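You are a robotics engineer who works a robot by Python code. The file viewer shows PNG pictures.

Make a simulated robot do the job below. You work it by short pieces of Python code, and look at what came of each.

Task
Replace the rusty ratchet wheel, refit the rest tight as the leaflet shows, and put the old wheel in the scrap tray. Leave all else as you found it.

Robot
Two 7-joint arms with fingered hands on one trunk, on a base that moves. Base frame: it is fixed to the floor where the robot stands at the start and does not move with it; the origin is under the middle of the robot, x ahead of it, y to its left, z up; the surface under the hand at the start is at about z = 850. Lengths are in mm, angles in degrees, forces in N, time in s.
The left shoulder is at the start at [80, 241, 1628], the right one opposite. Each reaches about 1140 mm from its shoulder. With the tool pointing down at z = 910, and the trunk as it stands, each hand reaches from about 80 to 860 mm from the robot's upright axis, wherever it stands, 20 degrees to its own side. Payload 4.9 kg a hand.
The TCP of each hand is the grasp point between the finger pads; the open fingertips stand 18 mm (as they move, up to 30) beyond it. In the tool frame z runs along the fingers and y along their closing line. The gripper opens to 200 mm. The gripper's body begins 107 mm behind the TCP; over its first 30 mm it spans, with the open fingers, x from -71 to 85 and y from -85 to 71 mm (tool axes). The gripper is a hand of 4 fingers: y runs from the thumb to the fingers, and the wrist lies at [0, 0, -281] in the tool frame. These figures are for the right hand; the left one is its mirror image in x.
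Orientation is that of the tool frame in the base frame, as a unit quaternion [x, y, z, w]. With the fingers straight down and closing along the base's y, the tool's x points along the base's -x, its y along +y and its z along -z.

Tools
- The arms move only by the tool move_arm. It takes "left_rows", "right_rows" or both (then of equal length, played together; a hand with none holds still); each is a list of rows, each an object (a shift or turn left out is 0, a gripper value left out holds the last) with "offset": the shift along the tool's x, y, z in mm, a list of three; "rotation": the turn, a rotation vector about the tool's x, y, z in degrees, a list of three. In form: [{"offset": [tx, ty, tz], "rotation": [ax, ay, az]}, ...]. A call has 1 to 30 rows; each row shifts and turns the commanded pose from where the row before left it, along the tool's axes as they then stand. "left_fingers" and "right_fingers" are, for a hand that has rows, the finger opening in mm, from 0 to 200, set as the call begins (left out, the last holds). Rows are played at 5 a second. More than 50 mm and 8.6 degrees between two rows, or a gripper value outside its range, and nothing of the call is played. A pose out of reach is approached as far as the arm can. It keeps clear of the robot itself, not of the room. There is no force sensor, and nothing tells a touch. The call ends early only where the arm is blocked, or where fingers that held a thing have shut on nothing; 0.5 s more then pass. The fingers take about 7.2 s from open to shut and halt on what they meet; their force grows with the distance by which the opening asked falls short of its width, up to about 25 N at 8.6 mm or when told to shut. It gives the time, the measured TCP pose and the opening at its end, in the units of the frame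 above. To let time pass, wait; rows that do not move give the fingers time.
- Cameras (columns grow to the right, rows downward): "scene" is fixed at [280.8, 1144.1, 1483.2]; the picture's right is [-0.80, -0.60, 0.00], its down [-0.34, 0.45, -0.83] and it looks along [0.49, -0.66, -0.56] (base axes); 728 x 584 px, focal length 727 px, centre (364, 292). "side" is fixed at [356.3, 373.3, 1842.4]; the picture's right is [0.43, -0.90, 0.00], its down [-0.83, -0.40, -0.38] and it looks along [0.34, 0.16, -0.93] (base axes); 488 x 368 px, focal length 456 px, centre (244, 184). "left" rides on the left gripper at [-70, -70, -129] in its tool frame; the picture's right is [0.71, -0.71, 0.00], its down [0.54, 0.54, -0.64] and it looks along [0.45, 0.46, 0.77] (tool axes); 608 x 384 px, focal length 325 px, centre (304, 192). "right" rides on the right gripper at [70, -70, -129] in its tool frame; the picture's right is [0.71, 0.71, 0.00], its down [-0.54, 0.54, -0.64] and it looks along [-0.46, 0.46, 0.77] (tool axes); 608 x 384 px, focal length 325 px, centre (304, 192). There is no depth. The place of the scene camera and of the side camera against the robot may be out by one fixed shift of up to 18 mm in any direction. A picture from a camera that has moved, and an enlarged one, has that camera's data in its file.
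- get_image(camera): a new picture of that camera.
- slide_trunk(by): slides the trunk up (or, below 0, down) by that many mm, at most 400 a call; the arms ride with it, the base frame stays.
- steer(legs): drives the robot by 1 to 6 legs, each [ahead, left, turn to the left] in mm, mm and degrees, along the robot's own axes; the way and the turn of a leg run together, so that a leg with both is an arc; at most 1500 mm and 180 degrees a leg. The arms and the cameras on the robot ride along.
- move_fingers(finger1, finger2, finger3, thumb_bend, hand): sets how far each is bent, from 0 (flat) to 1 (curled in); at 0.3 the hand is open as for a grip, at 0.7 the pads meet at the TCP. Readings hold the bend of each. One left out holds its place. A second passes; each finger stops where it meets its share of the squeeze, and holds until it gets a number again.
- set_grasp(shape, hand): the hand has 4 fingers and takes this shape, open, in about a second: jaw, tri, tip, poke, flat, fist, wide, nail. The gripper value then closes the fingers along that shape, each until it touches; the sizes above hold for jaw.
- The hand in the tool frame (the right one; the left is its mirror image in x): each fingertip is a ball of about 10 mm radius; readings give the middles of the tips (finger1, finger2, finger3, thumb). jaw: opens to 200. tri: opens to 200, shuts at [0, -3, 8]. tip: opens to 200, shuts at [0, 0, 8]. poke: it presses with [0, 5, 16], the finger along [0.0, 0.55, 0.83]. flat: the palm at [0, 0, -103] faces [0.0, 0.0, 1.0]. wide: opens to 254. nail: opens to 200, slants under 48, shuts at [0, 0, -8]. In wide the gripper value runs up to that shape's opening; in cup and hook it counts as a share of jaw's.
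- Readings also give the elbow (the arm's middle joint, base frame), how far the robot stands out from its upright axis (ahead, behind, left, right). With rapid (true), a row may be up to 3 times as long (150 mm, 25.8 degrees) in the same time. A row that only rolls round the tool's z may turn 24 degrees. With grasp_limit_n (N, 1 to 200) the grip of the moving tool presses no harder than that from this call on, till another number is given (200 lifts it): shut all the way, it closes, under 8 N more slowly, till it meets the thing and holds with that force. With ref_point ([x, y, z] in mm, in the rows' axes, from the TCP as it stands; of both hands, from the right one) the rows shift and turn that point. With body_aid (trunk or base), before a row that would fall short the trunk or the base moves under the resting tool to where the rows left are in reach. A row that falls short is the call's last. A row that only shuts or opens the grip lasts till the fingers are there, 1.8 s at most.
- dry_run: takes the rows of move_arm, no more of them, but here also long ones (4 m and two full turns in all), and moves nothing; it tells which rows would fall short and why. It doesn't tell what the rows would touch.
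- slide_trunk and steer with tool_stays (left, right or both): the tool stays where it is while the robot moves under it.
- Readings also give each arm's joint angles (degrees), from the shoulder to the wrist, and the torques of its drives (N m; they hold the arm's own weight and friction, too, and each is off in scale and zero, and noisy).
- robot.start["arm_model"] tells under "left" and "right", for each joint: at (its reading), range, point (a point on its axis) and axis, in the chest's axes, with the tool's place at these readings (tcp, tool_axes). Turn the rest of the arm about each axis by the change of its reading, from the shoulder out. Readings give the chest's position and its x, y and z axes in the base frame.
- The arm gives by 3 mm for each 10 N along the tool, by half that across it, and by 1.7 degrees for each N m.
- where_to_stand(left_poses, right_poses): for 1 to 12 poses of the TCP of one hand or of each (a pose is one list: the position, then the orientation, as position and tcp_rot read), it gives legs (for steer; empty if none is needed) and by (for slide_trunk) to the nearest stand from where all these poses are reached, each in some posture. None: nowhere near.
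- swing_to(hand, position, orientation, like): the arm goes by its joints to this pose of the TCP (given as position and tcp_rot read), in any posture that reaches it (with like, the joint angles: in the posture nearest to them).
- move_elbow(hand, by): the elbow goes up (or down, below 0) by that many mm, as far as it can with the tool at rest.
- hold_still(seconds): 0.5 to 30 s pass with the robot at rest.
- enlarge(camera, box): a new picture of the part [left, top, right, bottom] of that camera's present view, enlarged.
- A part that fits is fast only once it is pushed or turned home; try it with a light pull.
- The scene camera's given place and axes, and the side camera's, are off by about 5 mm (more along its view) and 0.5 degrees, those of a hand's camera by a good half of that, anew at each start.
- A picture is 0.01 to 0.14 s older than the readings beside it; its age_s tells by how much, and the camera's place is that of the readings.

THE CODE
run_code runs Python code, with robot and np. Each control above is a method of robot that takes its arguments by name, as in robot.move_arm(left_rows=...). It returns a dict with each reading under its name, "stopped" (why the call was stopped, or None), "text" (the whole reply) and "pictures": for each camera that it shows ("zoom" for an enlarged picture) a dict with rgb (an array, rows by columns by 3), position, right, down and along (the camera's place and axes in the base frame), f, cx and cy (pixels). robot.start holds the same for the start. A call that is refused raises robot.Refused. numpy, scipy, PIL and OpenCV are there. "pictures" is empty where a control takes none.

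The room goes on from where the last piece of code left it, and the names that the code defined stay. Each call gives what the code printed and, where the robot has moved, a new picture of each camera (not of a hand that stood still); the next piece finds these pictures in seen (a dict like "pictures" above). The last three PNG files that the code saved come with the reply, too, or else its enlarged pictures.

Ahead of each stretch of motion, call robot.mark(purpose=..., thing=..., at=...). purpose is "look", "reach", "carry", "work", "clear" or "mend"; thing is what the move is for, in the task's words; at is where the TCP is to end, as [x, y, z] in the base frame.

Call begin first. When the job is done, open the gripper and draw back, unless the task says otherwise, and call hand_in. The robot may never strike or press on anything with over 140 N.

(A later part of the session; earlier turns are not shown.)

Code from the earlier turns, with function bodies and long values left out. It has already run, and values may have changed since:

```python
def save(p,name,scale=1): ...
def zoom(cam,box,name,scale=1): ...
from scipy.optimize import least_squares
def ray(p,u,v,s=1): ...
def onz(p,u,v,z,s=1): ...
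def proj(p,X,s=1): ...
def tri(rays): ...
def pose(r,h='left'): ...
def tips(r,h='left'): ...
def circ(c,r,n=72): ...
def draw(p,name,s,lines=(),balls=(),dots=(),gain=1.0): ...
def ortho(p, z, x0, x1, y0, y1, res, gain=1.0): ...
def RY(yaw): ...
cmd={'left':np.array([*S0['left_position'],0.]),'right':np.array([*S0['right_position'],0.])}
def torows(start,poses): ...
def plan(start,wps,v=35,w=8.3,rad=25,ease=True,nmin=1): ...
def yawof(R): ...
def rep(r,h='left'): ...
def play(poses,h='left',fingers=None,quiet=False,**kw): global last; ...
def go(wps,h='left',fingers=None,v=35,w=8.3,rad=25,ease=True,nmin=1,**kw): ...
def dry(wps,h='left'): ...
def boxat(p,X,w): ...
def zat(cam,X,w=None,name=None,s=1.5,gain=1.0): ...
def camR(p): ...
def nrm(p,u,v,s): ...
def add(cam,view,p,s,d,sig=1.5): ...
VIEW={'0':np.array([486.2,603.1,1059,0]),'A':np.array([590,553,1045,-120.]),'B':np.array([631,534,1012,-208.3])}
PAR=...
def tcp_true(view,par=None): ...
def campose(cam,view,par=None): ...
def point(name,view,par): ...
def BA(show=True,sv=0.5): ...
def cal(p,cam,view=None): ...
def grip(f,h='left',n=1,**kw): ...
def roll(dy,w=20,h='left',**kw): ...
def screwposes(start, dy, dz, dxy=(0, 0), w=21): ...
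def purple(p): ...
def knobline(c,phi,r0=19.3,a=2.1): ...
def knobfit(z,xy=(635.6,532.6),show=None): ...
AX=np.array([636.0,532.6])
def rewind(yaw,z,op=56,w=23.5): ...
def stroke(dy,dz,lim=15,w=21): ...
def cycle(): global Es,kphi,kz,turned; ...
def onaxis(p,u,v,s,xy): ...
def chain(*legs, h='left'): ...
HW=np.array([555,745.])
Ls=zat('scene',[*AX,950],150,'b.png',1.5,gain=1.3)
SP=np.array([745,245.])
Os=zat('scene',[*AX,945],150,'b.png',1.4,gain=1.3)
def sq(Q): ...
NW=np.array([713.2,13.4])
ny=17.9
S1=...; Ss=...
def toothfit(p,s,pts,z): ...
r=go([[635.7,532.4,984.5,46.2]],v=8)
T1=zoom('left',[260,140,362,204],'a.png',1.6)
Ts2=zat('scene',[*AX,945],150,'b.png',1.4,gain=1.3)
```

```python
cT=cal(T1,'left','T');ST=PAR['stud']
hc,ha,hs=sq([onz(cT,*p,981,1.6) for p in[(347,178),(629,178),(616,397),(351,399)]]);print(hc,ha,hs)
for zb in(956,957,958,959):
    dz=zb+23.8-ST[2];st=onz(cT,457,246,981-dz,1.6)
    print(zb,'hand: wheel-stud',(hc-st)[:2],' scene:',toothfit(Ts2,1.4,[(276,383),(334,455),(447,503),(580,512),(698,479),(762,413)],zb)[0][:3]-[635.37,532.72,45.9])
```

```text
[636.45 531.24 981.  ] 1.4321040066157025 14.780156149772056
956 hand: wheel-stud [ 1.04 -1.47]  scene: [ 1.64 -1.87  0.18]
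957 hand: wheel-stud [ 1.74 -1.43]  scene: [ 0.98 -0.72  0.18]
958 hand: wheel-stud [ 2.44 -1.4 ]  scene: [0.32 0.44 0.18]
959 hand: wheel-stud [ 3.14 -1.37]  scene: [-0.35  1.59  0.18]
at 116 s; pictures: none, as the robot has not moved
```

```python
r=play([[634.5,533.7,984.5,46.0],[634.5,533.7,983.5,46.0]]+[[634.5,533.7,z,46.0] for z in(981.5,979.5,977,974)])
U1=zoom('left',[260,140,362,204],'a.png',1.3);Us=zat('scene',[*AX,945],150,'b.png',1.4,gain=1.3)
```

```text
t=117.0 stop=None pos=[633.2 532.9 975.3] yaw=46.16 tilt=[ 0.3  -0.12] cmd=[634.5 533.7 974.   46. ] err=[-1.3 -0.8  1.3] dyaw=0.16 open=30.8
  q [24.7, 22.2, 4.6, 77.6, -1.9, -99.6, 107.0] tau [-0.07, 28.78, 1.64, 13.53, -0.15, -0.58, 0.14]
  tips [[-23.3, 1.5, 7.8], [0.2, 22.1, 7.8], [23.1, 1.1, 8.0], [-0.4, -25.0, 6.7]]
at 117 s; pictures: scene, left, side, a.png, b.png
```

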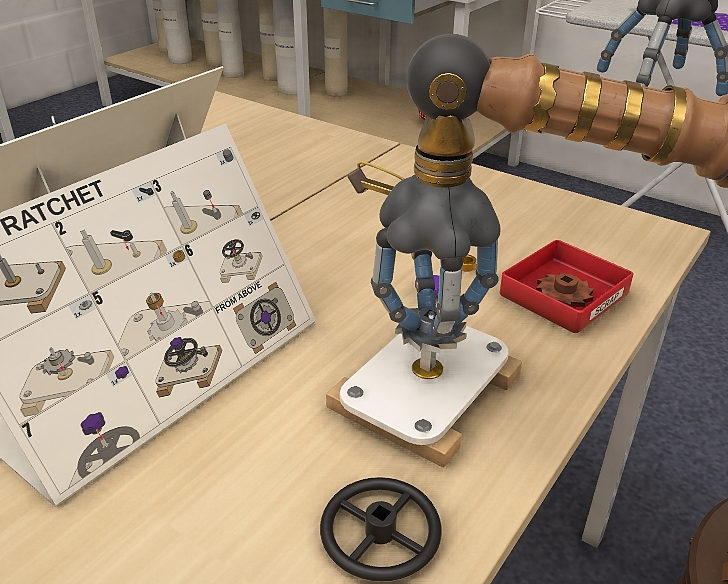

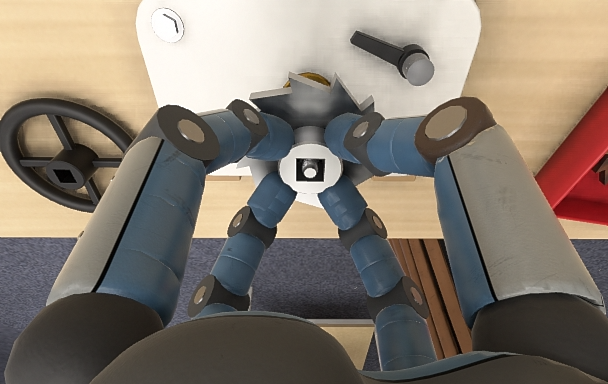

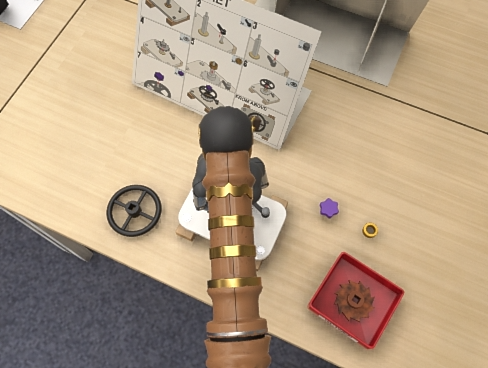

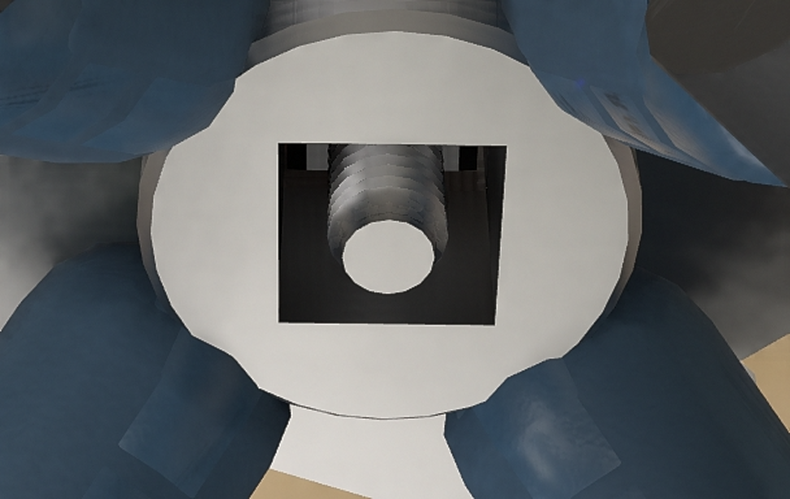

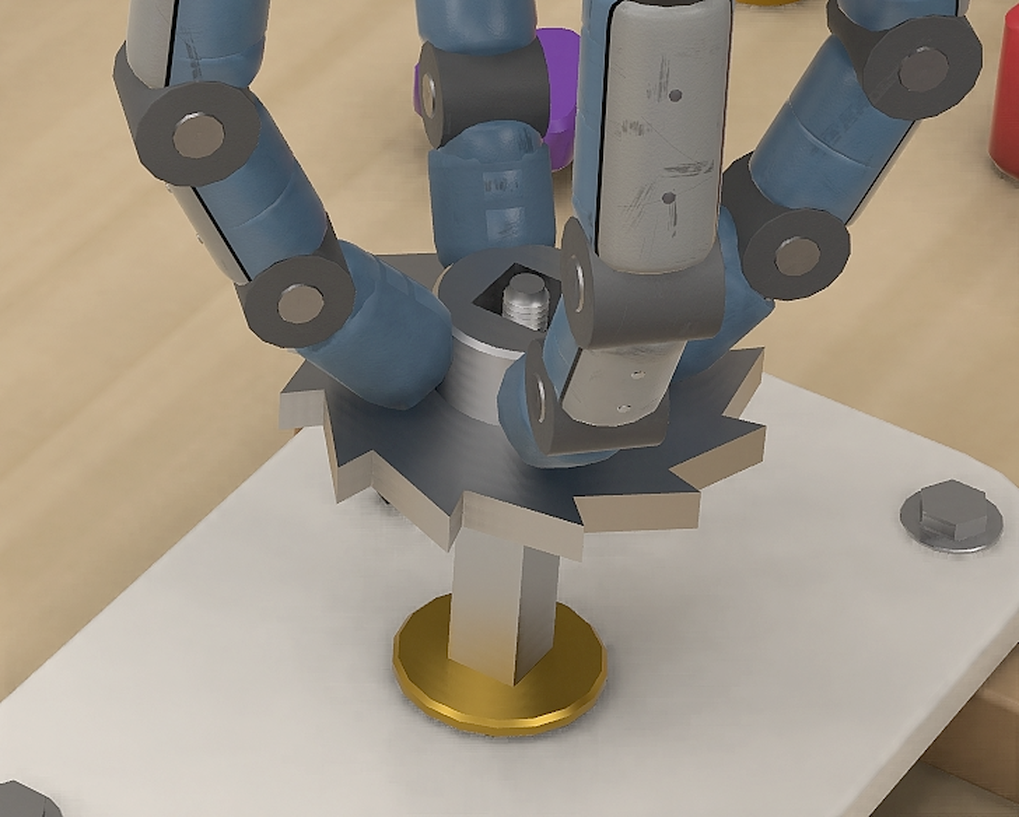

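```python
r=play(chain(([[634.7,533.4,926,46]],9),([[634.7,533.4,916.5,46]],3.2)))
Vs=zat('scene',[*AX,945],150,'b.png',1.4,gain=1.3)
```

```text
t=119.0 stop=None pos=[634.1 533.6 917.8] yaw=46.26 tilt=[ 0.3  -0.12] cmd=[634.7 533.4 916.5  46. ] err=[-0.6  0.2  1.3] dyaw=0.26 open=30.8
  q [26.2, 22.4, 2.4, 69.4, -1.1, -91.7, 107.8] tau [-1.8, 28.29, 1.47, 12.01, 0.5, -0.2, 0.3]
  tips [[-23.3, 1.5, 7.8], [0.2, 23.0, 7.9], [23.1, 1.1, 8.0], [-0.4, -25.0, 6.7]]
at 119 s; pictures: scene, left, side, b.png
```

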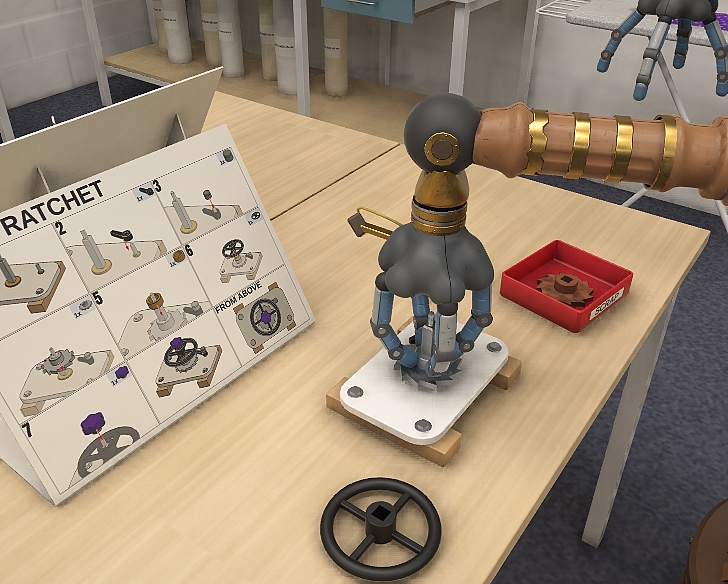

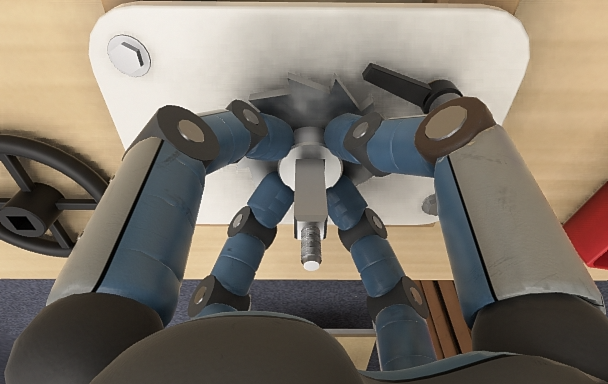

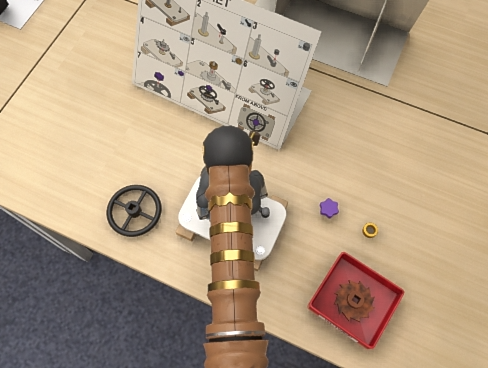

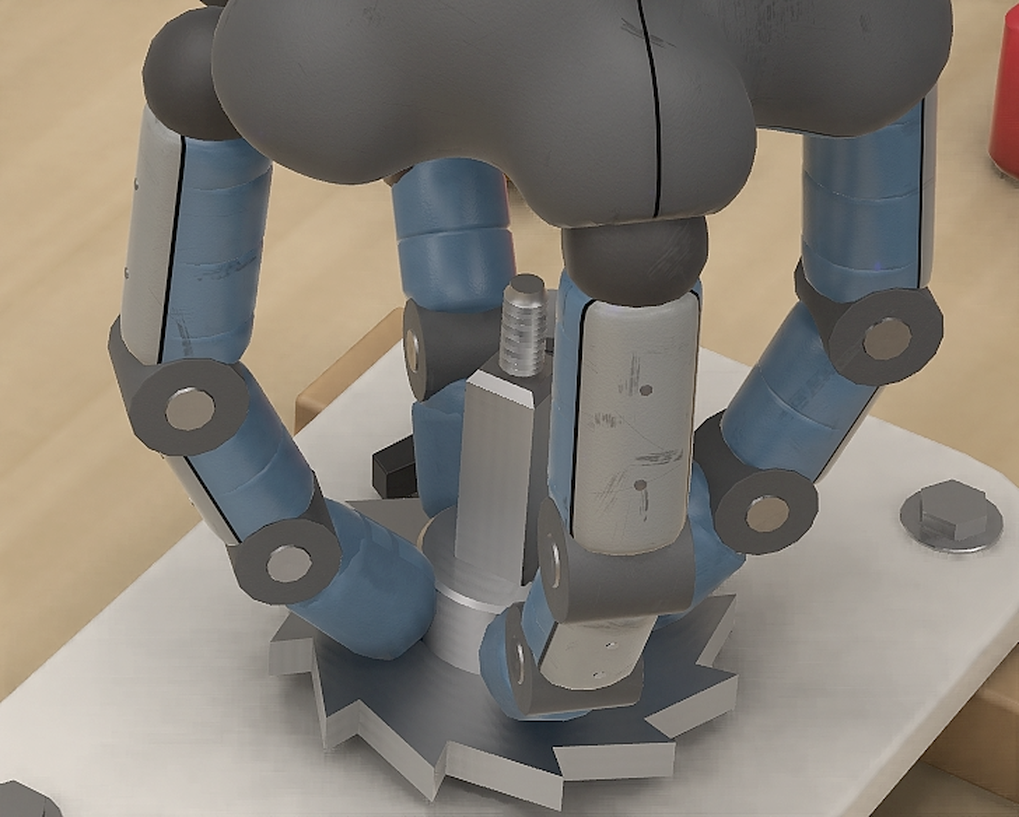

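```python
f=toothfit(Vs,1.4,[(269,674),(325,752),(431,802),(561,812),(673,777),(736,708)],890.2);print(f)
if np.linalg.norm(f[0][:2]-[635.37,532.72])<1.5:
    robot.mark(purpose='clear',thing='new ratchet wheel',at=[635,533,1010])
    grip(48,quiet=True)
    robot.mark(purpose='reach',thing='brass spacer',at=[745,245,869.5])
    r=play(chain(([[635,533.2,1020,46],[675,430,1012,46],[*SP,950,46],[*SP,888,46]],38)))
    VIEW['W']=cmd['left'].copy()
    W1=zoom('left',[250,110,370,186],'a.png',1.5);Ws=zat('scene',[*AX,935],150,'b.png',1.3,gain=1.2)
```

```text
(array([635.06, 532.29,  45.71,  44.05]), 0.11)
t=124.4 stop=None pos=[745.5 245.7 888.3] yaw=46.16 tilt=[ 0.3  -0.12] cmd=[745. 245. 888.  46.] err=[0.5 0.7 0.3] dyaw=0.16 open=49.5
  q [1.8, 29.4, -2.8, 54.4, 1.2, -83.7, 136.7] tau [-0.16, 31.87, 2.29, 11.96, 0.14, -0.21, 0.21]
  tips [[-33.0, 0.5, 7.3], [-0.7, 32.6, 7.6], [34.4, -0.3, 8.1], [-0.6, -34.3, 8.5]]
at 124 s; pictures: scene, left, side, a.png, b.png
```

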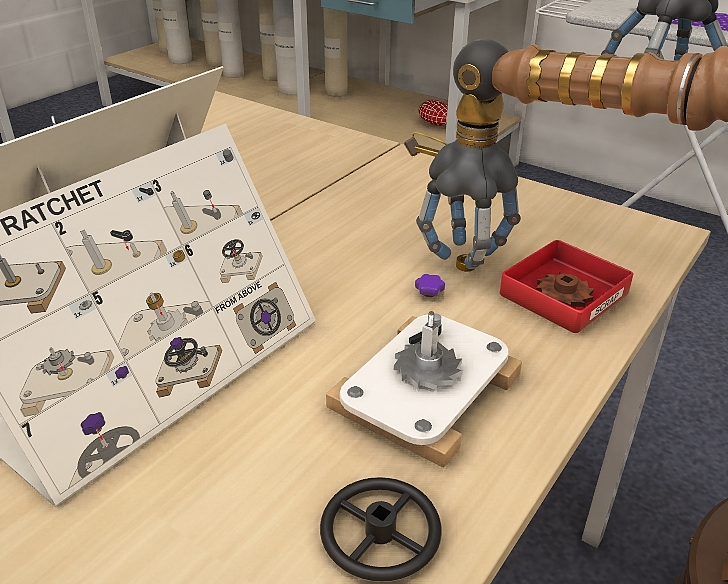

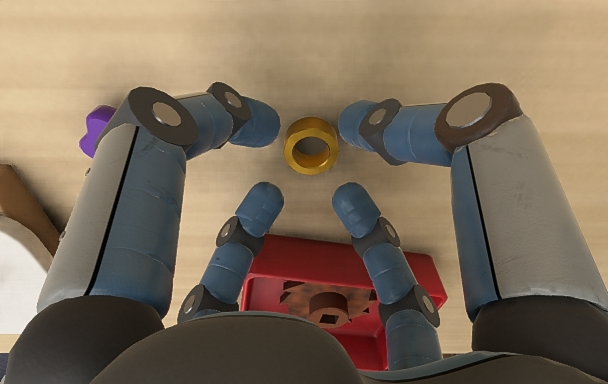

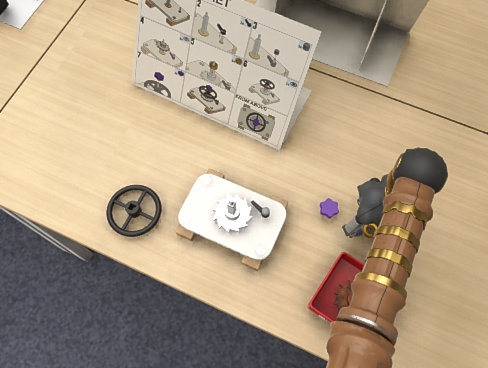

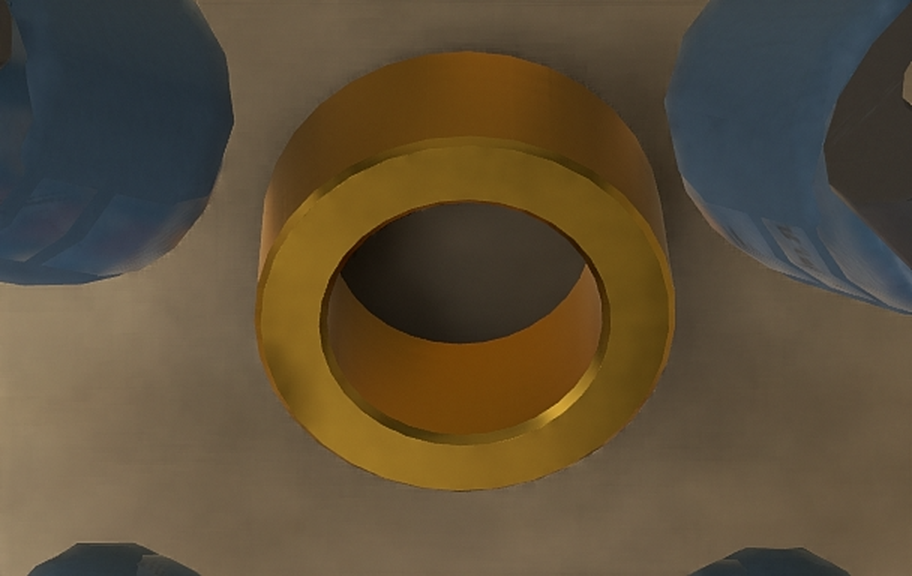

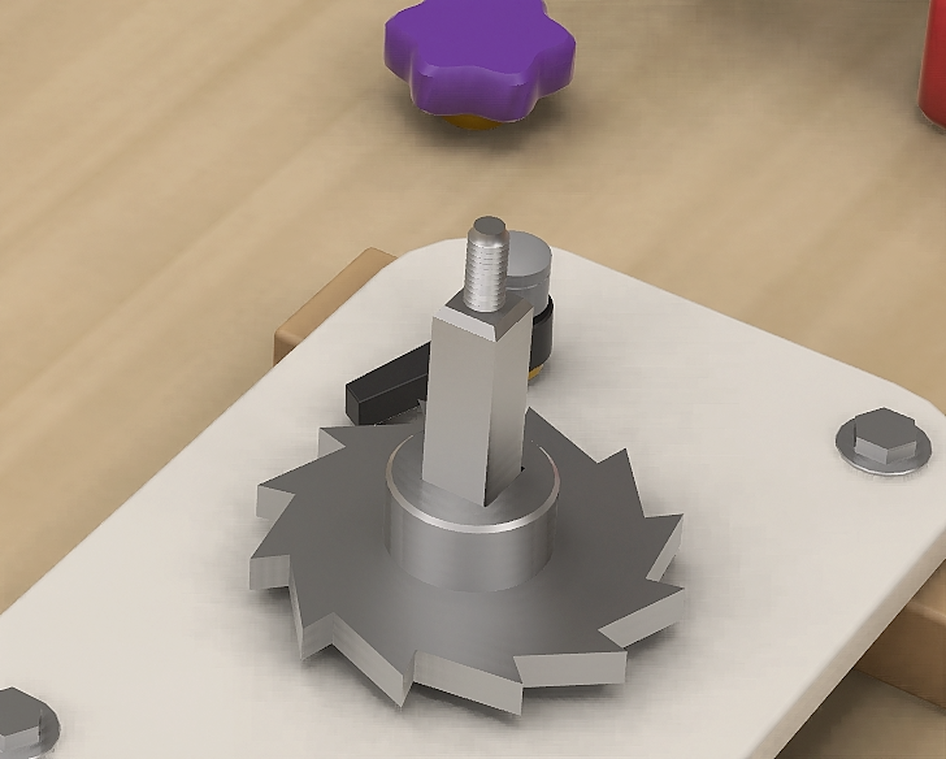

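```python
def circfit(p,s,pts,z):
    T=np.array([onz(p,*q,z,s) for q in pts]);return least_squares(lambda x:np.linalg.norm(T[:,:2]-x[:2],axis=1)-x[2],[*T[:,:2].mean(0),10]).x
c=circfit(cal(W1,'left','W'),1.5,[(320,318),(465,200),(610,315),(463,445)],864.8);print(c)
assert np.linalg.norm(c[:2]-SP)<5
go([[*c[:2],880,46],[*c[:2],869.5,46]],v=8,rad=4,quiet=True)
r=grip(0,grasp_limit_n=12)
if 20<r['left_opening']<36:
    robot.mark(purpose='carry',thing='brass spacer',at=[635.2,533,932])
    r=play(chain(([[*c[:2],960,46],[675,430,1018,46],[635.2,533,1018,46],[635.2,533,998,46]],38)))
    VIEW['X']=cmd['left'].copy()
    X1=zoom('left',[250,115,370,191],'a.png',1.5);Xs=zat('scene',[*AX,950],150,'b.png',1.5,gain=1.3)
```

```text
[743.52 243.26  10.88]
t=127.1 stop=None pos=[743.2 243.9 869.5] yaw=46.16 tilt=[ 0.3  -0.12] cmd=[743.52 243.26 869.5   46.  ] err=[-0.32  0.64  0.  ] dyaw=0.16 open=28.1
  q [1.5, 29.7, -2.7, 51.2, 1.2, -80.9, 136.9] tau [-0.17, 30.63, 2.35, 12.5, -0.09, -0.24, 0.24]
  tips [[-23.3, 0.2, 8.2], [-0.3, 22.2, 8.0], [22.3, 0.6, 8.6], [0.4, -22.9, 8.2]]
t=130.9 stop=None pos=[633.2 533.8 999.7] yaw=46.05 tilt=[-0.04  0.11] cmd=[635.2 533.  998.   46. ] err=[-2.   0.8  1.7] dyaw=0.05 open=28.1
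  q [25.1, 22.5, 4.1, 80.5, -1.4, -102.8, 106.9] tau [-0.69, 29.02, 1.66, 12.33, 0.07, -0.24, 0.27]
  tips [[-23.3, 0.2, 8.2], [-0.5, 20.6, 8.2], [21.9, -0.2, 6.6], [0.4, -22.9, 8.2]]
at 131 s; pictures: scene, left, side, a.png, b.png
```

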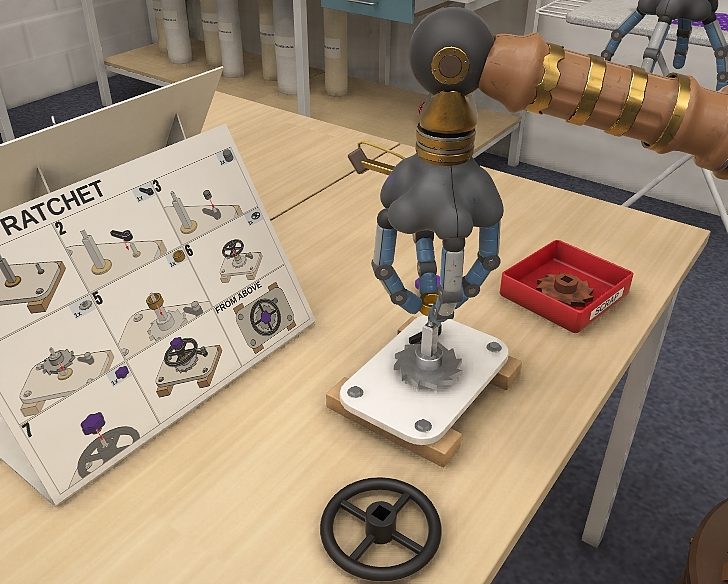

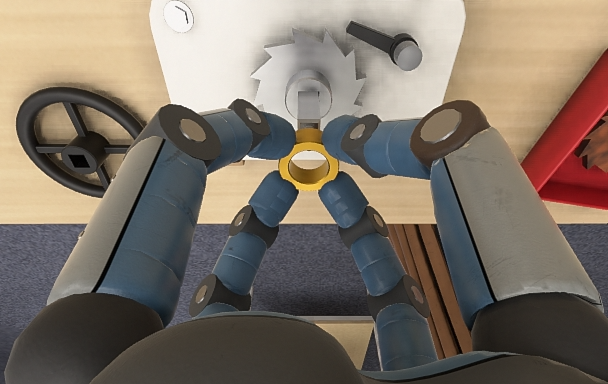

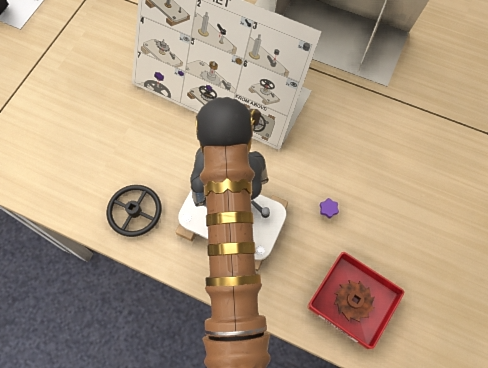

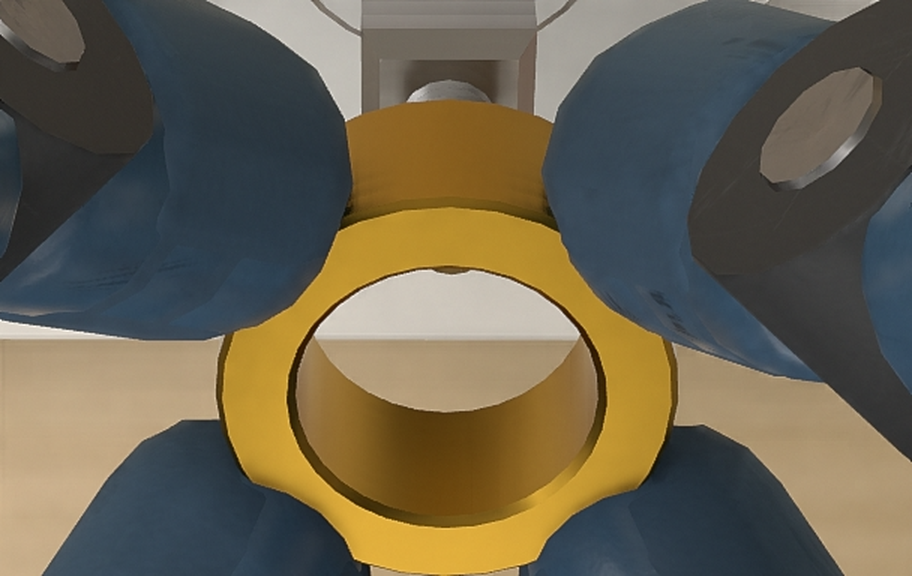

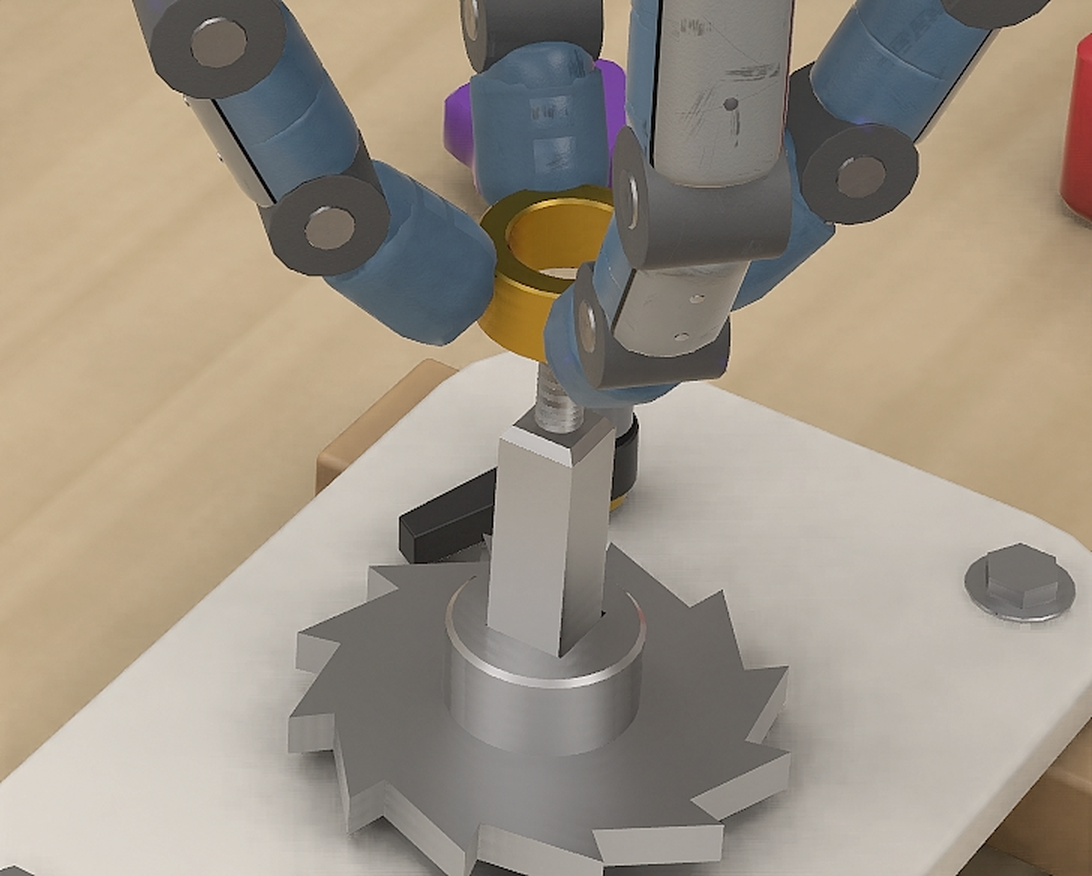

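```python
cX=cal(X1,'left','X');cs=cal(Xs,'scene')
E=np.array([onz(cX,*q,953.3,1.5) for q in[(361,28),(536,29)]]);print(E,E.mean(0)-[7,.13,0])
for z in(992,993,994):
    print(z,circfit(cX,1.5,[(288,393),(449,266),(607,392),(446,527)],z),circfit(cs,1.5,[(505,238),(520,211),(570,197),(610,203),(525,268),(570,280)],z))
```

```text
[[644.09 539.46 953.3 ]
 [644.28 525.61 953.3 ]] [637.18 532.41 953.3 ]
992 [635.59 532.86  11.04] [635.36 530.98  11.78]
993 [636.3  532.89  10.96] [634.65 532.22  11.76]
994 [637.02 532.93  10.89] [633.95 533.46  11.74]
at 131 s; pictures: none, as the robot has not moved
```

```python
r=play(chain(([[635.6,532.9,978,46]],10),([[635.6,532.9,966,46]],3)))
Y0=zoom('left',[250,125,370,201],'c.png',1.3)
if abs(r['left_position'][2]-966)<2.5 and r['left_joint torques'][1]>25:
    r=play(chain(([[635.5,532.9,940,46]],9),([[635.5,532.9,932.3,46]],3)))
Y1=zoom('left',[250,125,370,201],'a.png',1.3);Ys=zat('scene',[*AX,950],150,'b.png',1.5,gain=1.3)
```

```text
t=132.7 stop=None pos=[634.9 533.1 965.8] yaw=46.16 tilt=[0.06 0.15] cmd=[635.6 532.9 966.   46. ] err=[-0.7  0.2 -0.2] dyaw=0.16 open=28.0
  q [24.9, 22.3, 4.3, 76.2, -1.5, -98.4, 107.0] tau [-0.33, 29.0, 0.96, 13.17, 0.21, 0.03, 0.25]
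  tips [[-23.3, 0.2, 8.2], [-1.3, 22.6, 8.2], [21.9, -0.2, 6.6], [0.4, -22.9, 8.2]]
t=134.3 stop=None pos=[635.2 533.  933.2] yaw=46.16 tilt=[0.11 0.04] cmd=[635.5 532.9 932.3  46. ] err=[-0.3  0.1  0.9] dyaw=0.16 open=28.1
  q [24.8, 22.4, 4.6, 71.5, -1.6, -93.7, 107.0] tau [0.23, 28.38, 1.1, 12.05, 0.26, 0.05, 0.17]
  tips [[-23.3, 0.2, 8.2], [0.0, 21.4, 8.6], [21.8, -0.1, 7.7], [0.4, -22.9, 8.2]]
at 134 s; pictures: scene, left, side, c.png, a.png, b.png
```

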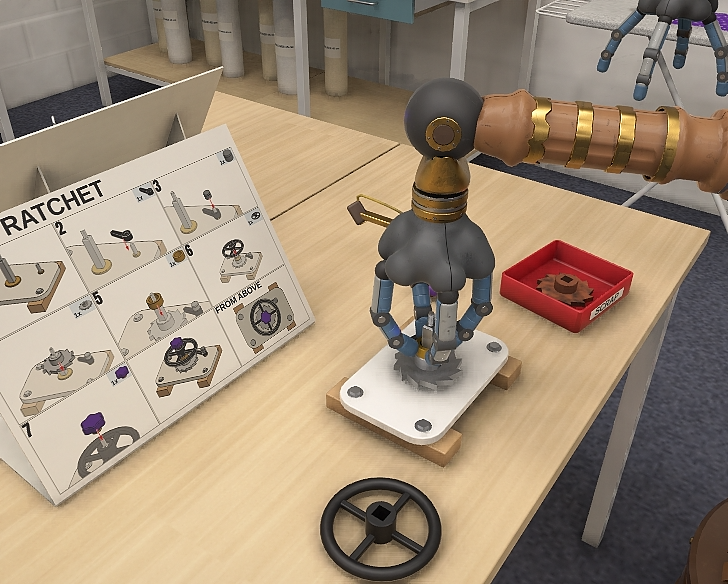

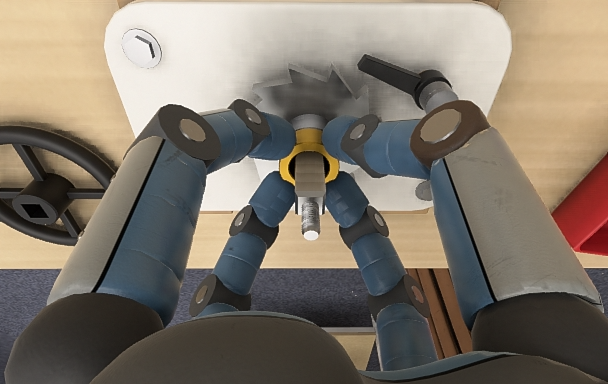

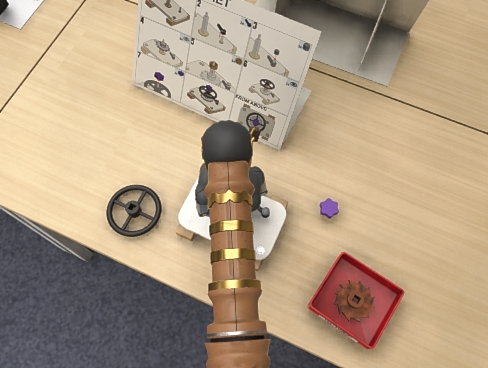

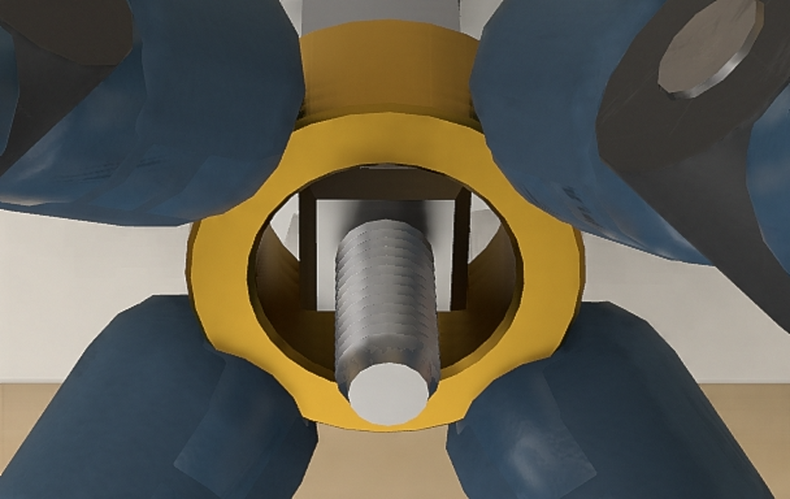

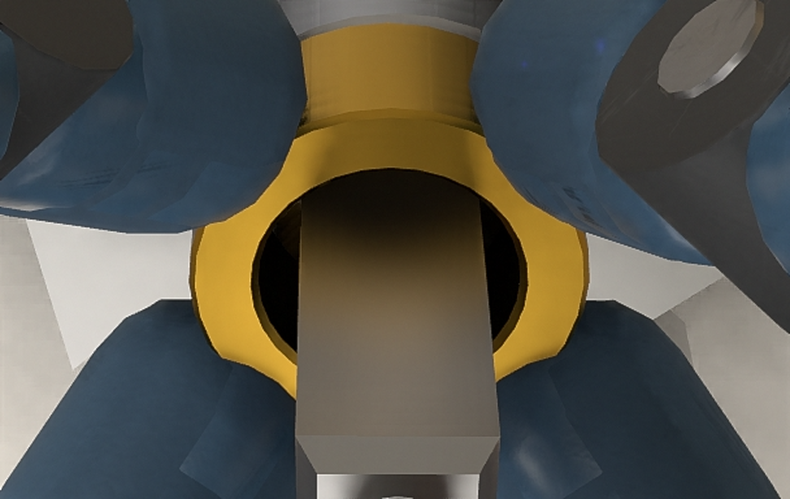

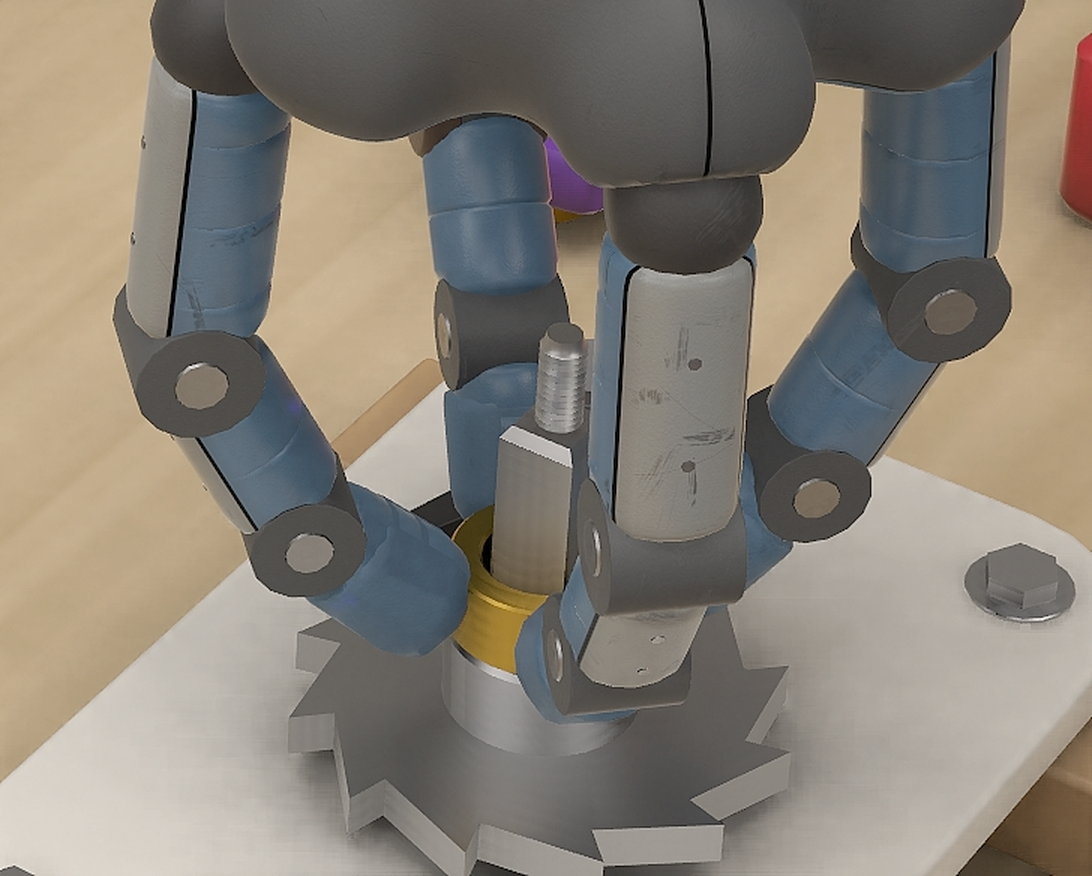

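```python
robot.mark(purpose='clear',thing='brass spacer',at=[635.5,533,1010])
grip(48,quiet=True)
robot.mark(purpose='reach',thing='handwheel',at=[555,745,879])
r=play(chain(([[635.5,532.9,1020,46],[595,640,1012,46],[*HW,960,46],[*HW,902,46]],38)))
VIEW['Z']=cmd['left'].copy()
Z1=zoom('left',[250,110,370,186],'a.png',1.5);draw(Z1,'a.png',1.5,gain=1.5);Zs=zat('scene',[*HW,875],150,'b.png',1.3,gain=1.4)
```

```text
t=138.4 stop=None pos=[554.4 745.6 900.5] yaw=46.16 tilt=[-0.03  0.36] cmd=[555. 745. 902.  46.] err=[-0.6  0.6 -1.5] dyaw=0.16 open=47.5
  q [43.2, 34.1, 8.0, 48.6, -4.4, -82.4, 86.9] tau [-0.83, 33.31, 0.67, 11.81, 0.05, -0.37, 0.23]
  tips [[-33.2, 0.1, 8.6], [-0.1, 33.8, 8.1], [33.8, 0.0, 8.4], [0.0, -32.5, 7.4]]
at 138 s; pictures: scene, left, side, a.png, b.png
```

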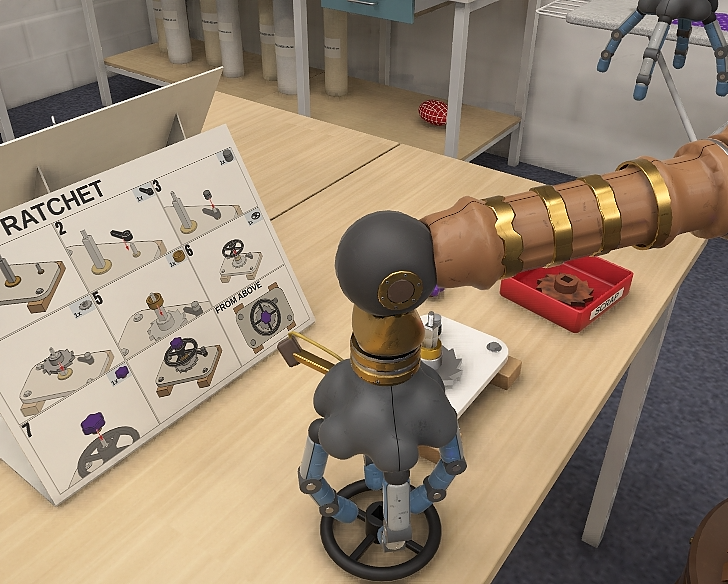

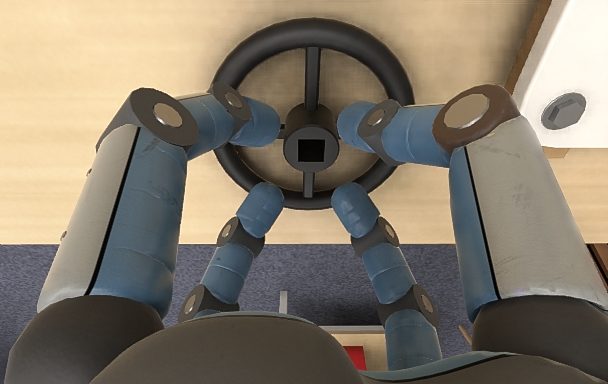

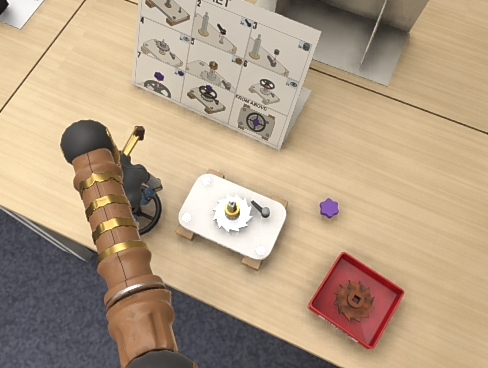

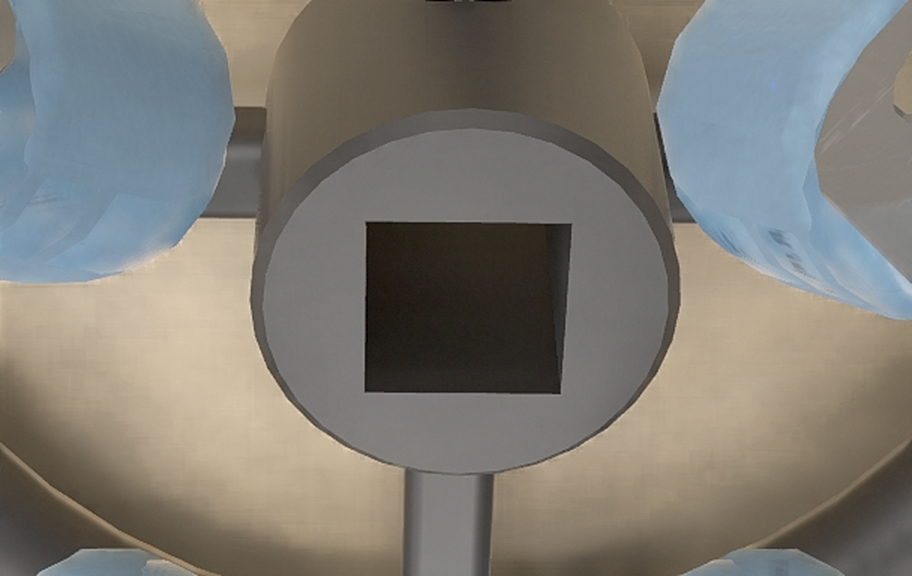

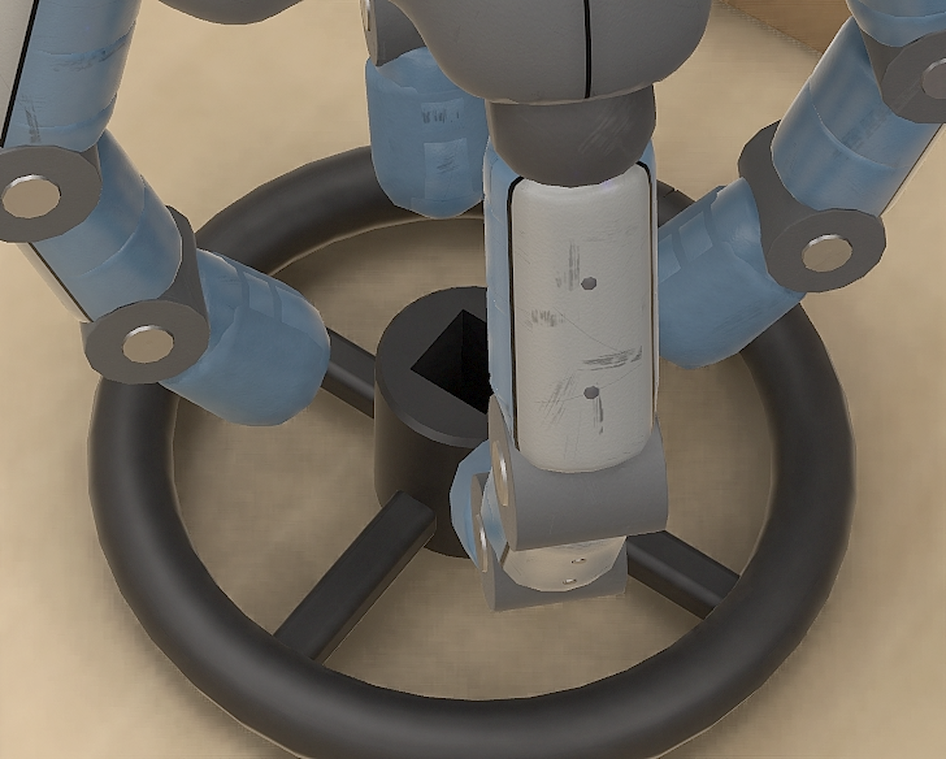

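```python
c,an,sz=sq([onz(cal(Z1,'left','Z'),*p,880,1.5) for p in[(366,222),(572,224),(561,394),(365,392)]]);print(c,an,sz)
assert np.linalg.norm(c[:2]-HW)<5 and abs(an-1)<3
hy=an+45
go([[*c[:2],892,hy],[*c[:2],879.3,hy]],v=9,rad=4,quiet=True)
r=grip(0,grasp_limit_n=20)
if 22<r['left_opening']<36:
    robot.mark(purpose='carry',thing='handwheel',at=[635.4,532.8,957])
    r=play(chain(([[*c[:2],965,hy],[585,670,1024,46],[635.4,532.8,1024,46.1],[635.4,532.8,1008,46.1]],38)))
    VIEW['a']=cmd['left'].copy()
    a1=zoom('left',[250,135,370,211],'a.png',1.5);draw(a1,'a.png',1.5,gain=1.5);a3=zoom('left',[120,0,500,240],'c.png',2);as_=zat('scene',[*AX,955],150,'b.png',1.5,gain=1.3)
```

```text
[555.78 743.29 880.  ] 0.40664661442877303 14.859938977976453
t=141.5 stop=None pos=[554.4 743.2 877.4] yaw=45.54 tilt=[0.06 0.15] cmd=[555.78 743.29 879.3   45.41] err=[-1.38 -0.09 -1.9 ] dyaw=0.13 open=28.6
  q [43.4, 35.4, 8.0, 43.2, -4.5, -78.3, 86.6] tau [-0.49, 34.54, 0.87, 11.86, -0.04, -0.15, 0.2]
  tips [[-23.8, -0.2, 7.9], [-0.1, 22.4, 7.0], [22.7, 0.2, 8.1], [0.3, -22.7, 6.7]]
t=144.3 stop=None pos=[ 633.1  533.1 1007. ] yaw=46.01 tilt=[0.17 0.19] cmd=[ 635.4  532.8 1008.    46.1] err=[-2.3  0.3 -1. ] dyaw=-0.09 open=29.0
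  q [26.2, 22.6, 2.5, 81.4, -0.9, -104.1, 107.4] tau [-0.66, 29.02, 1.88, 12.41, 0.07, -0.23, 0.24]
  tips [[-24.2, 1.0, 7.5], [0.5, 22.3, 7.8], [22.0, 1.3, 8.6], [0.1, -22.5, 6.9]]
at 144 s; pictures: scene, left, side, a.png, c.png, b.png
```

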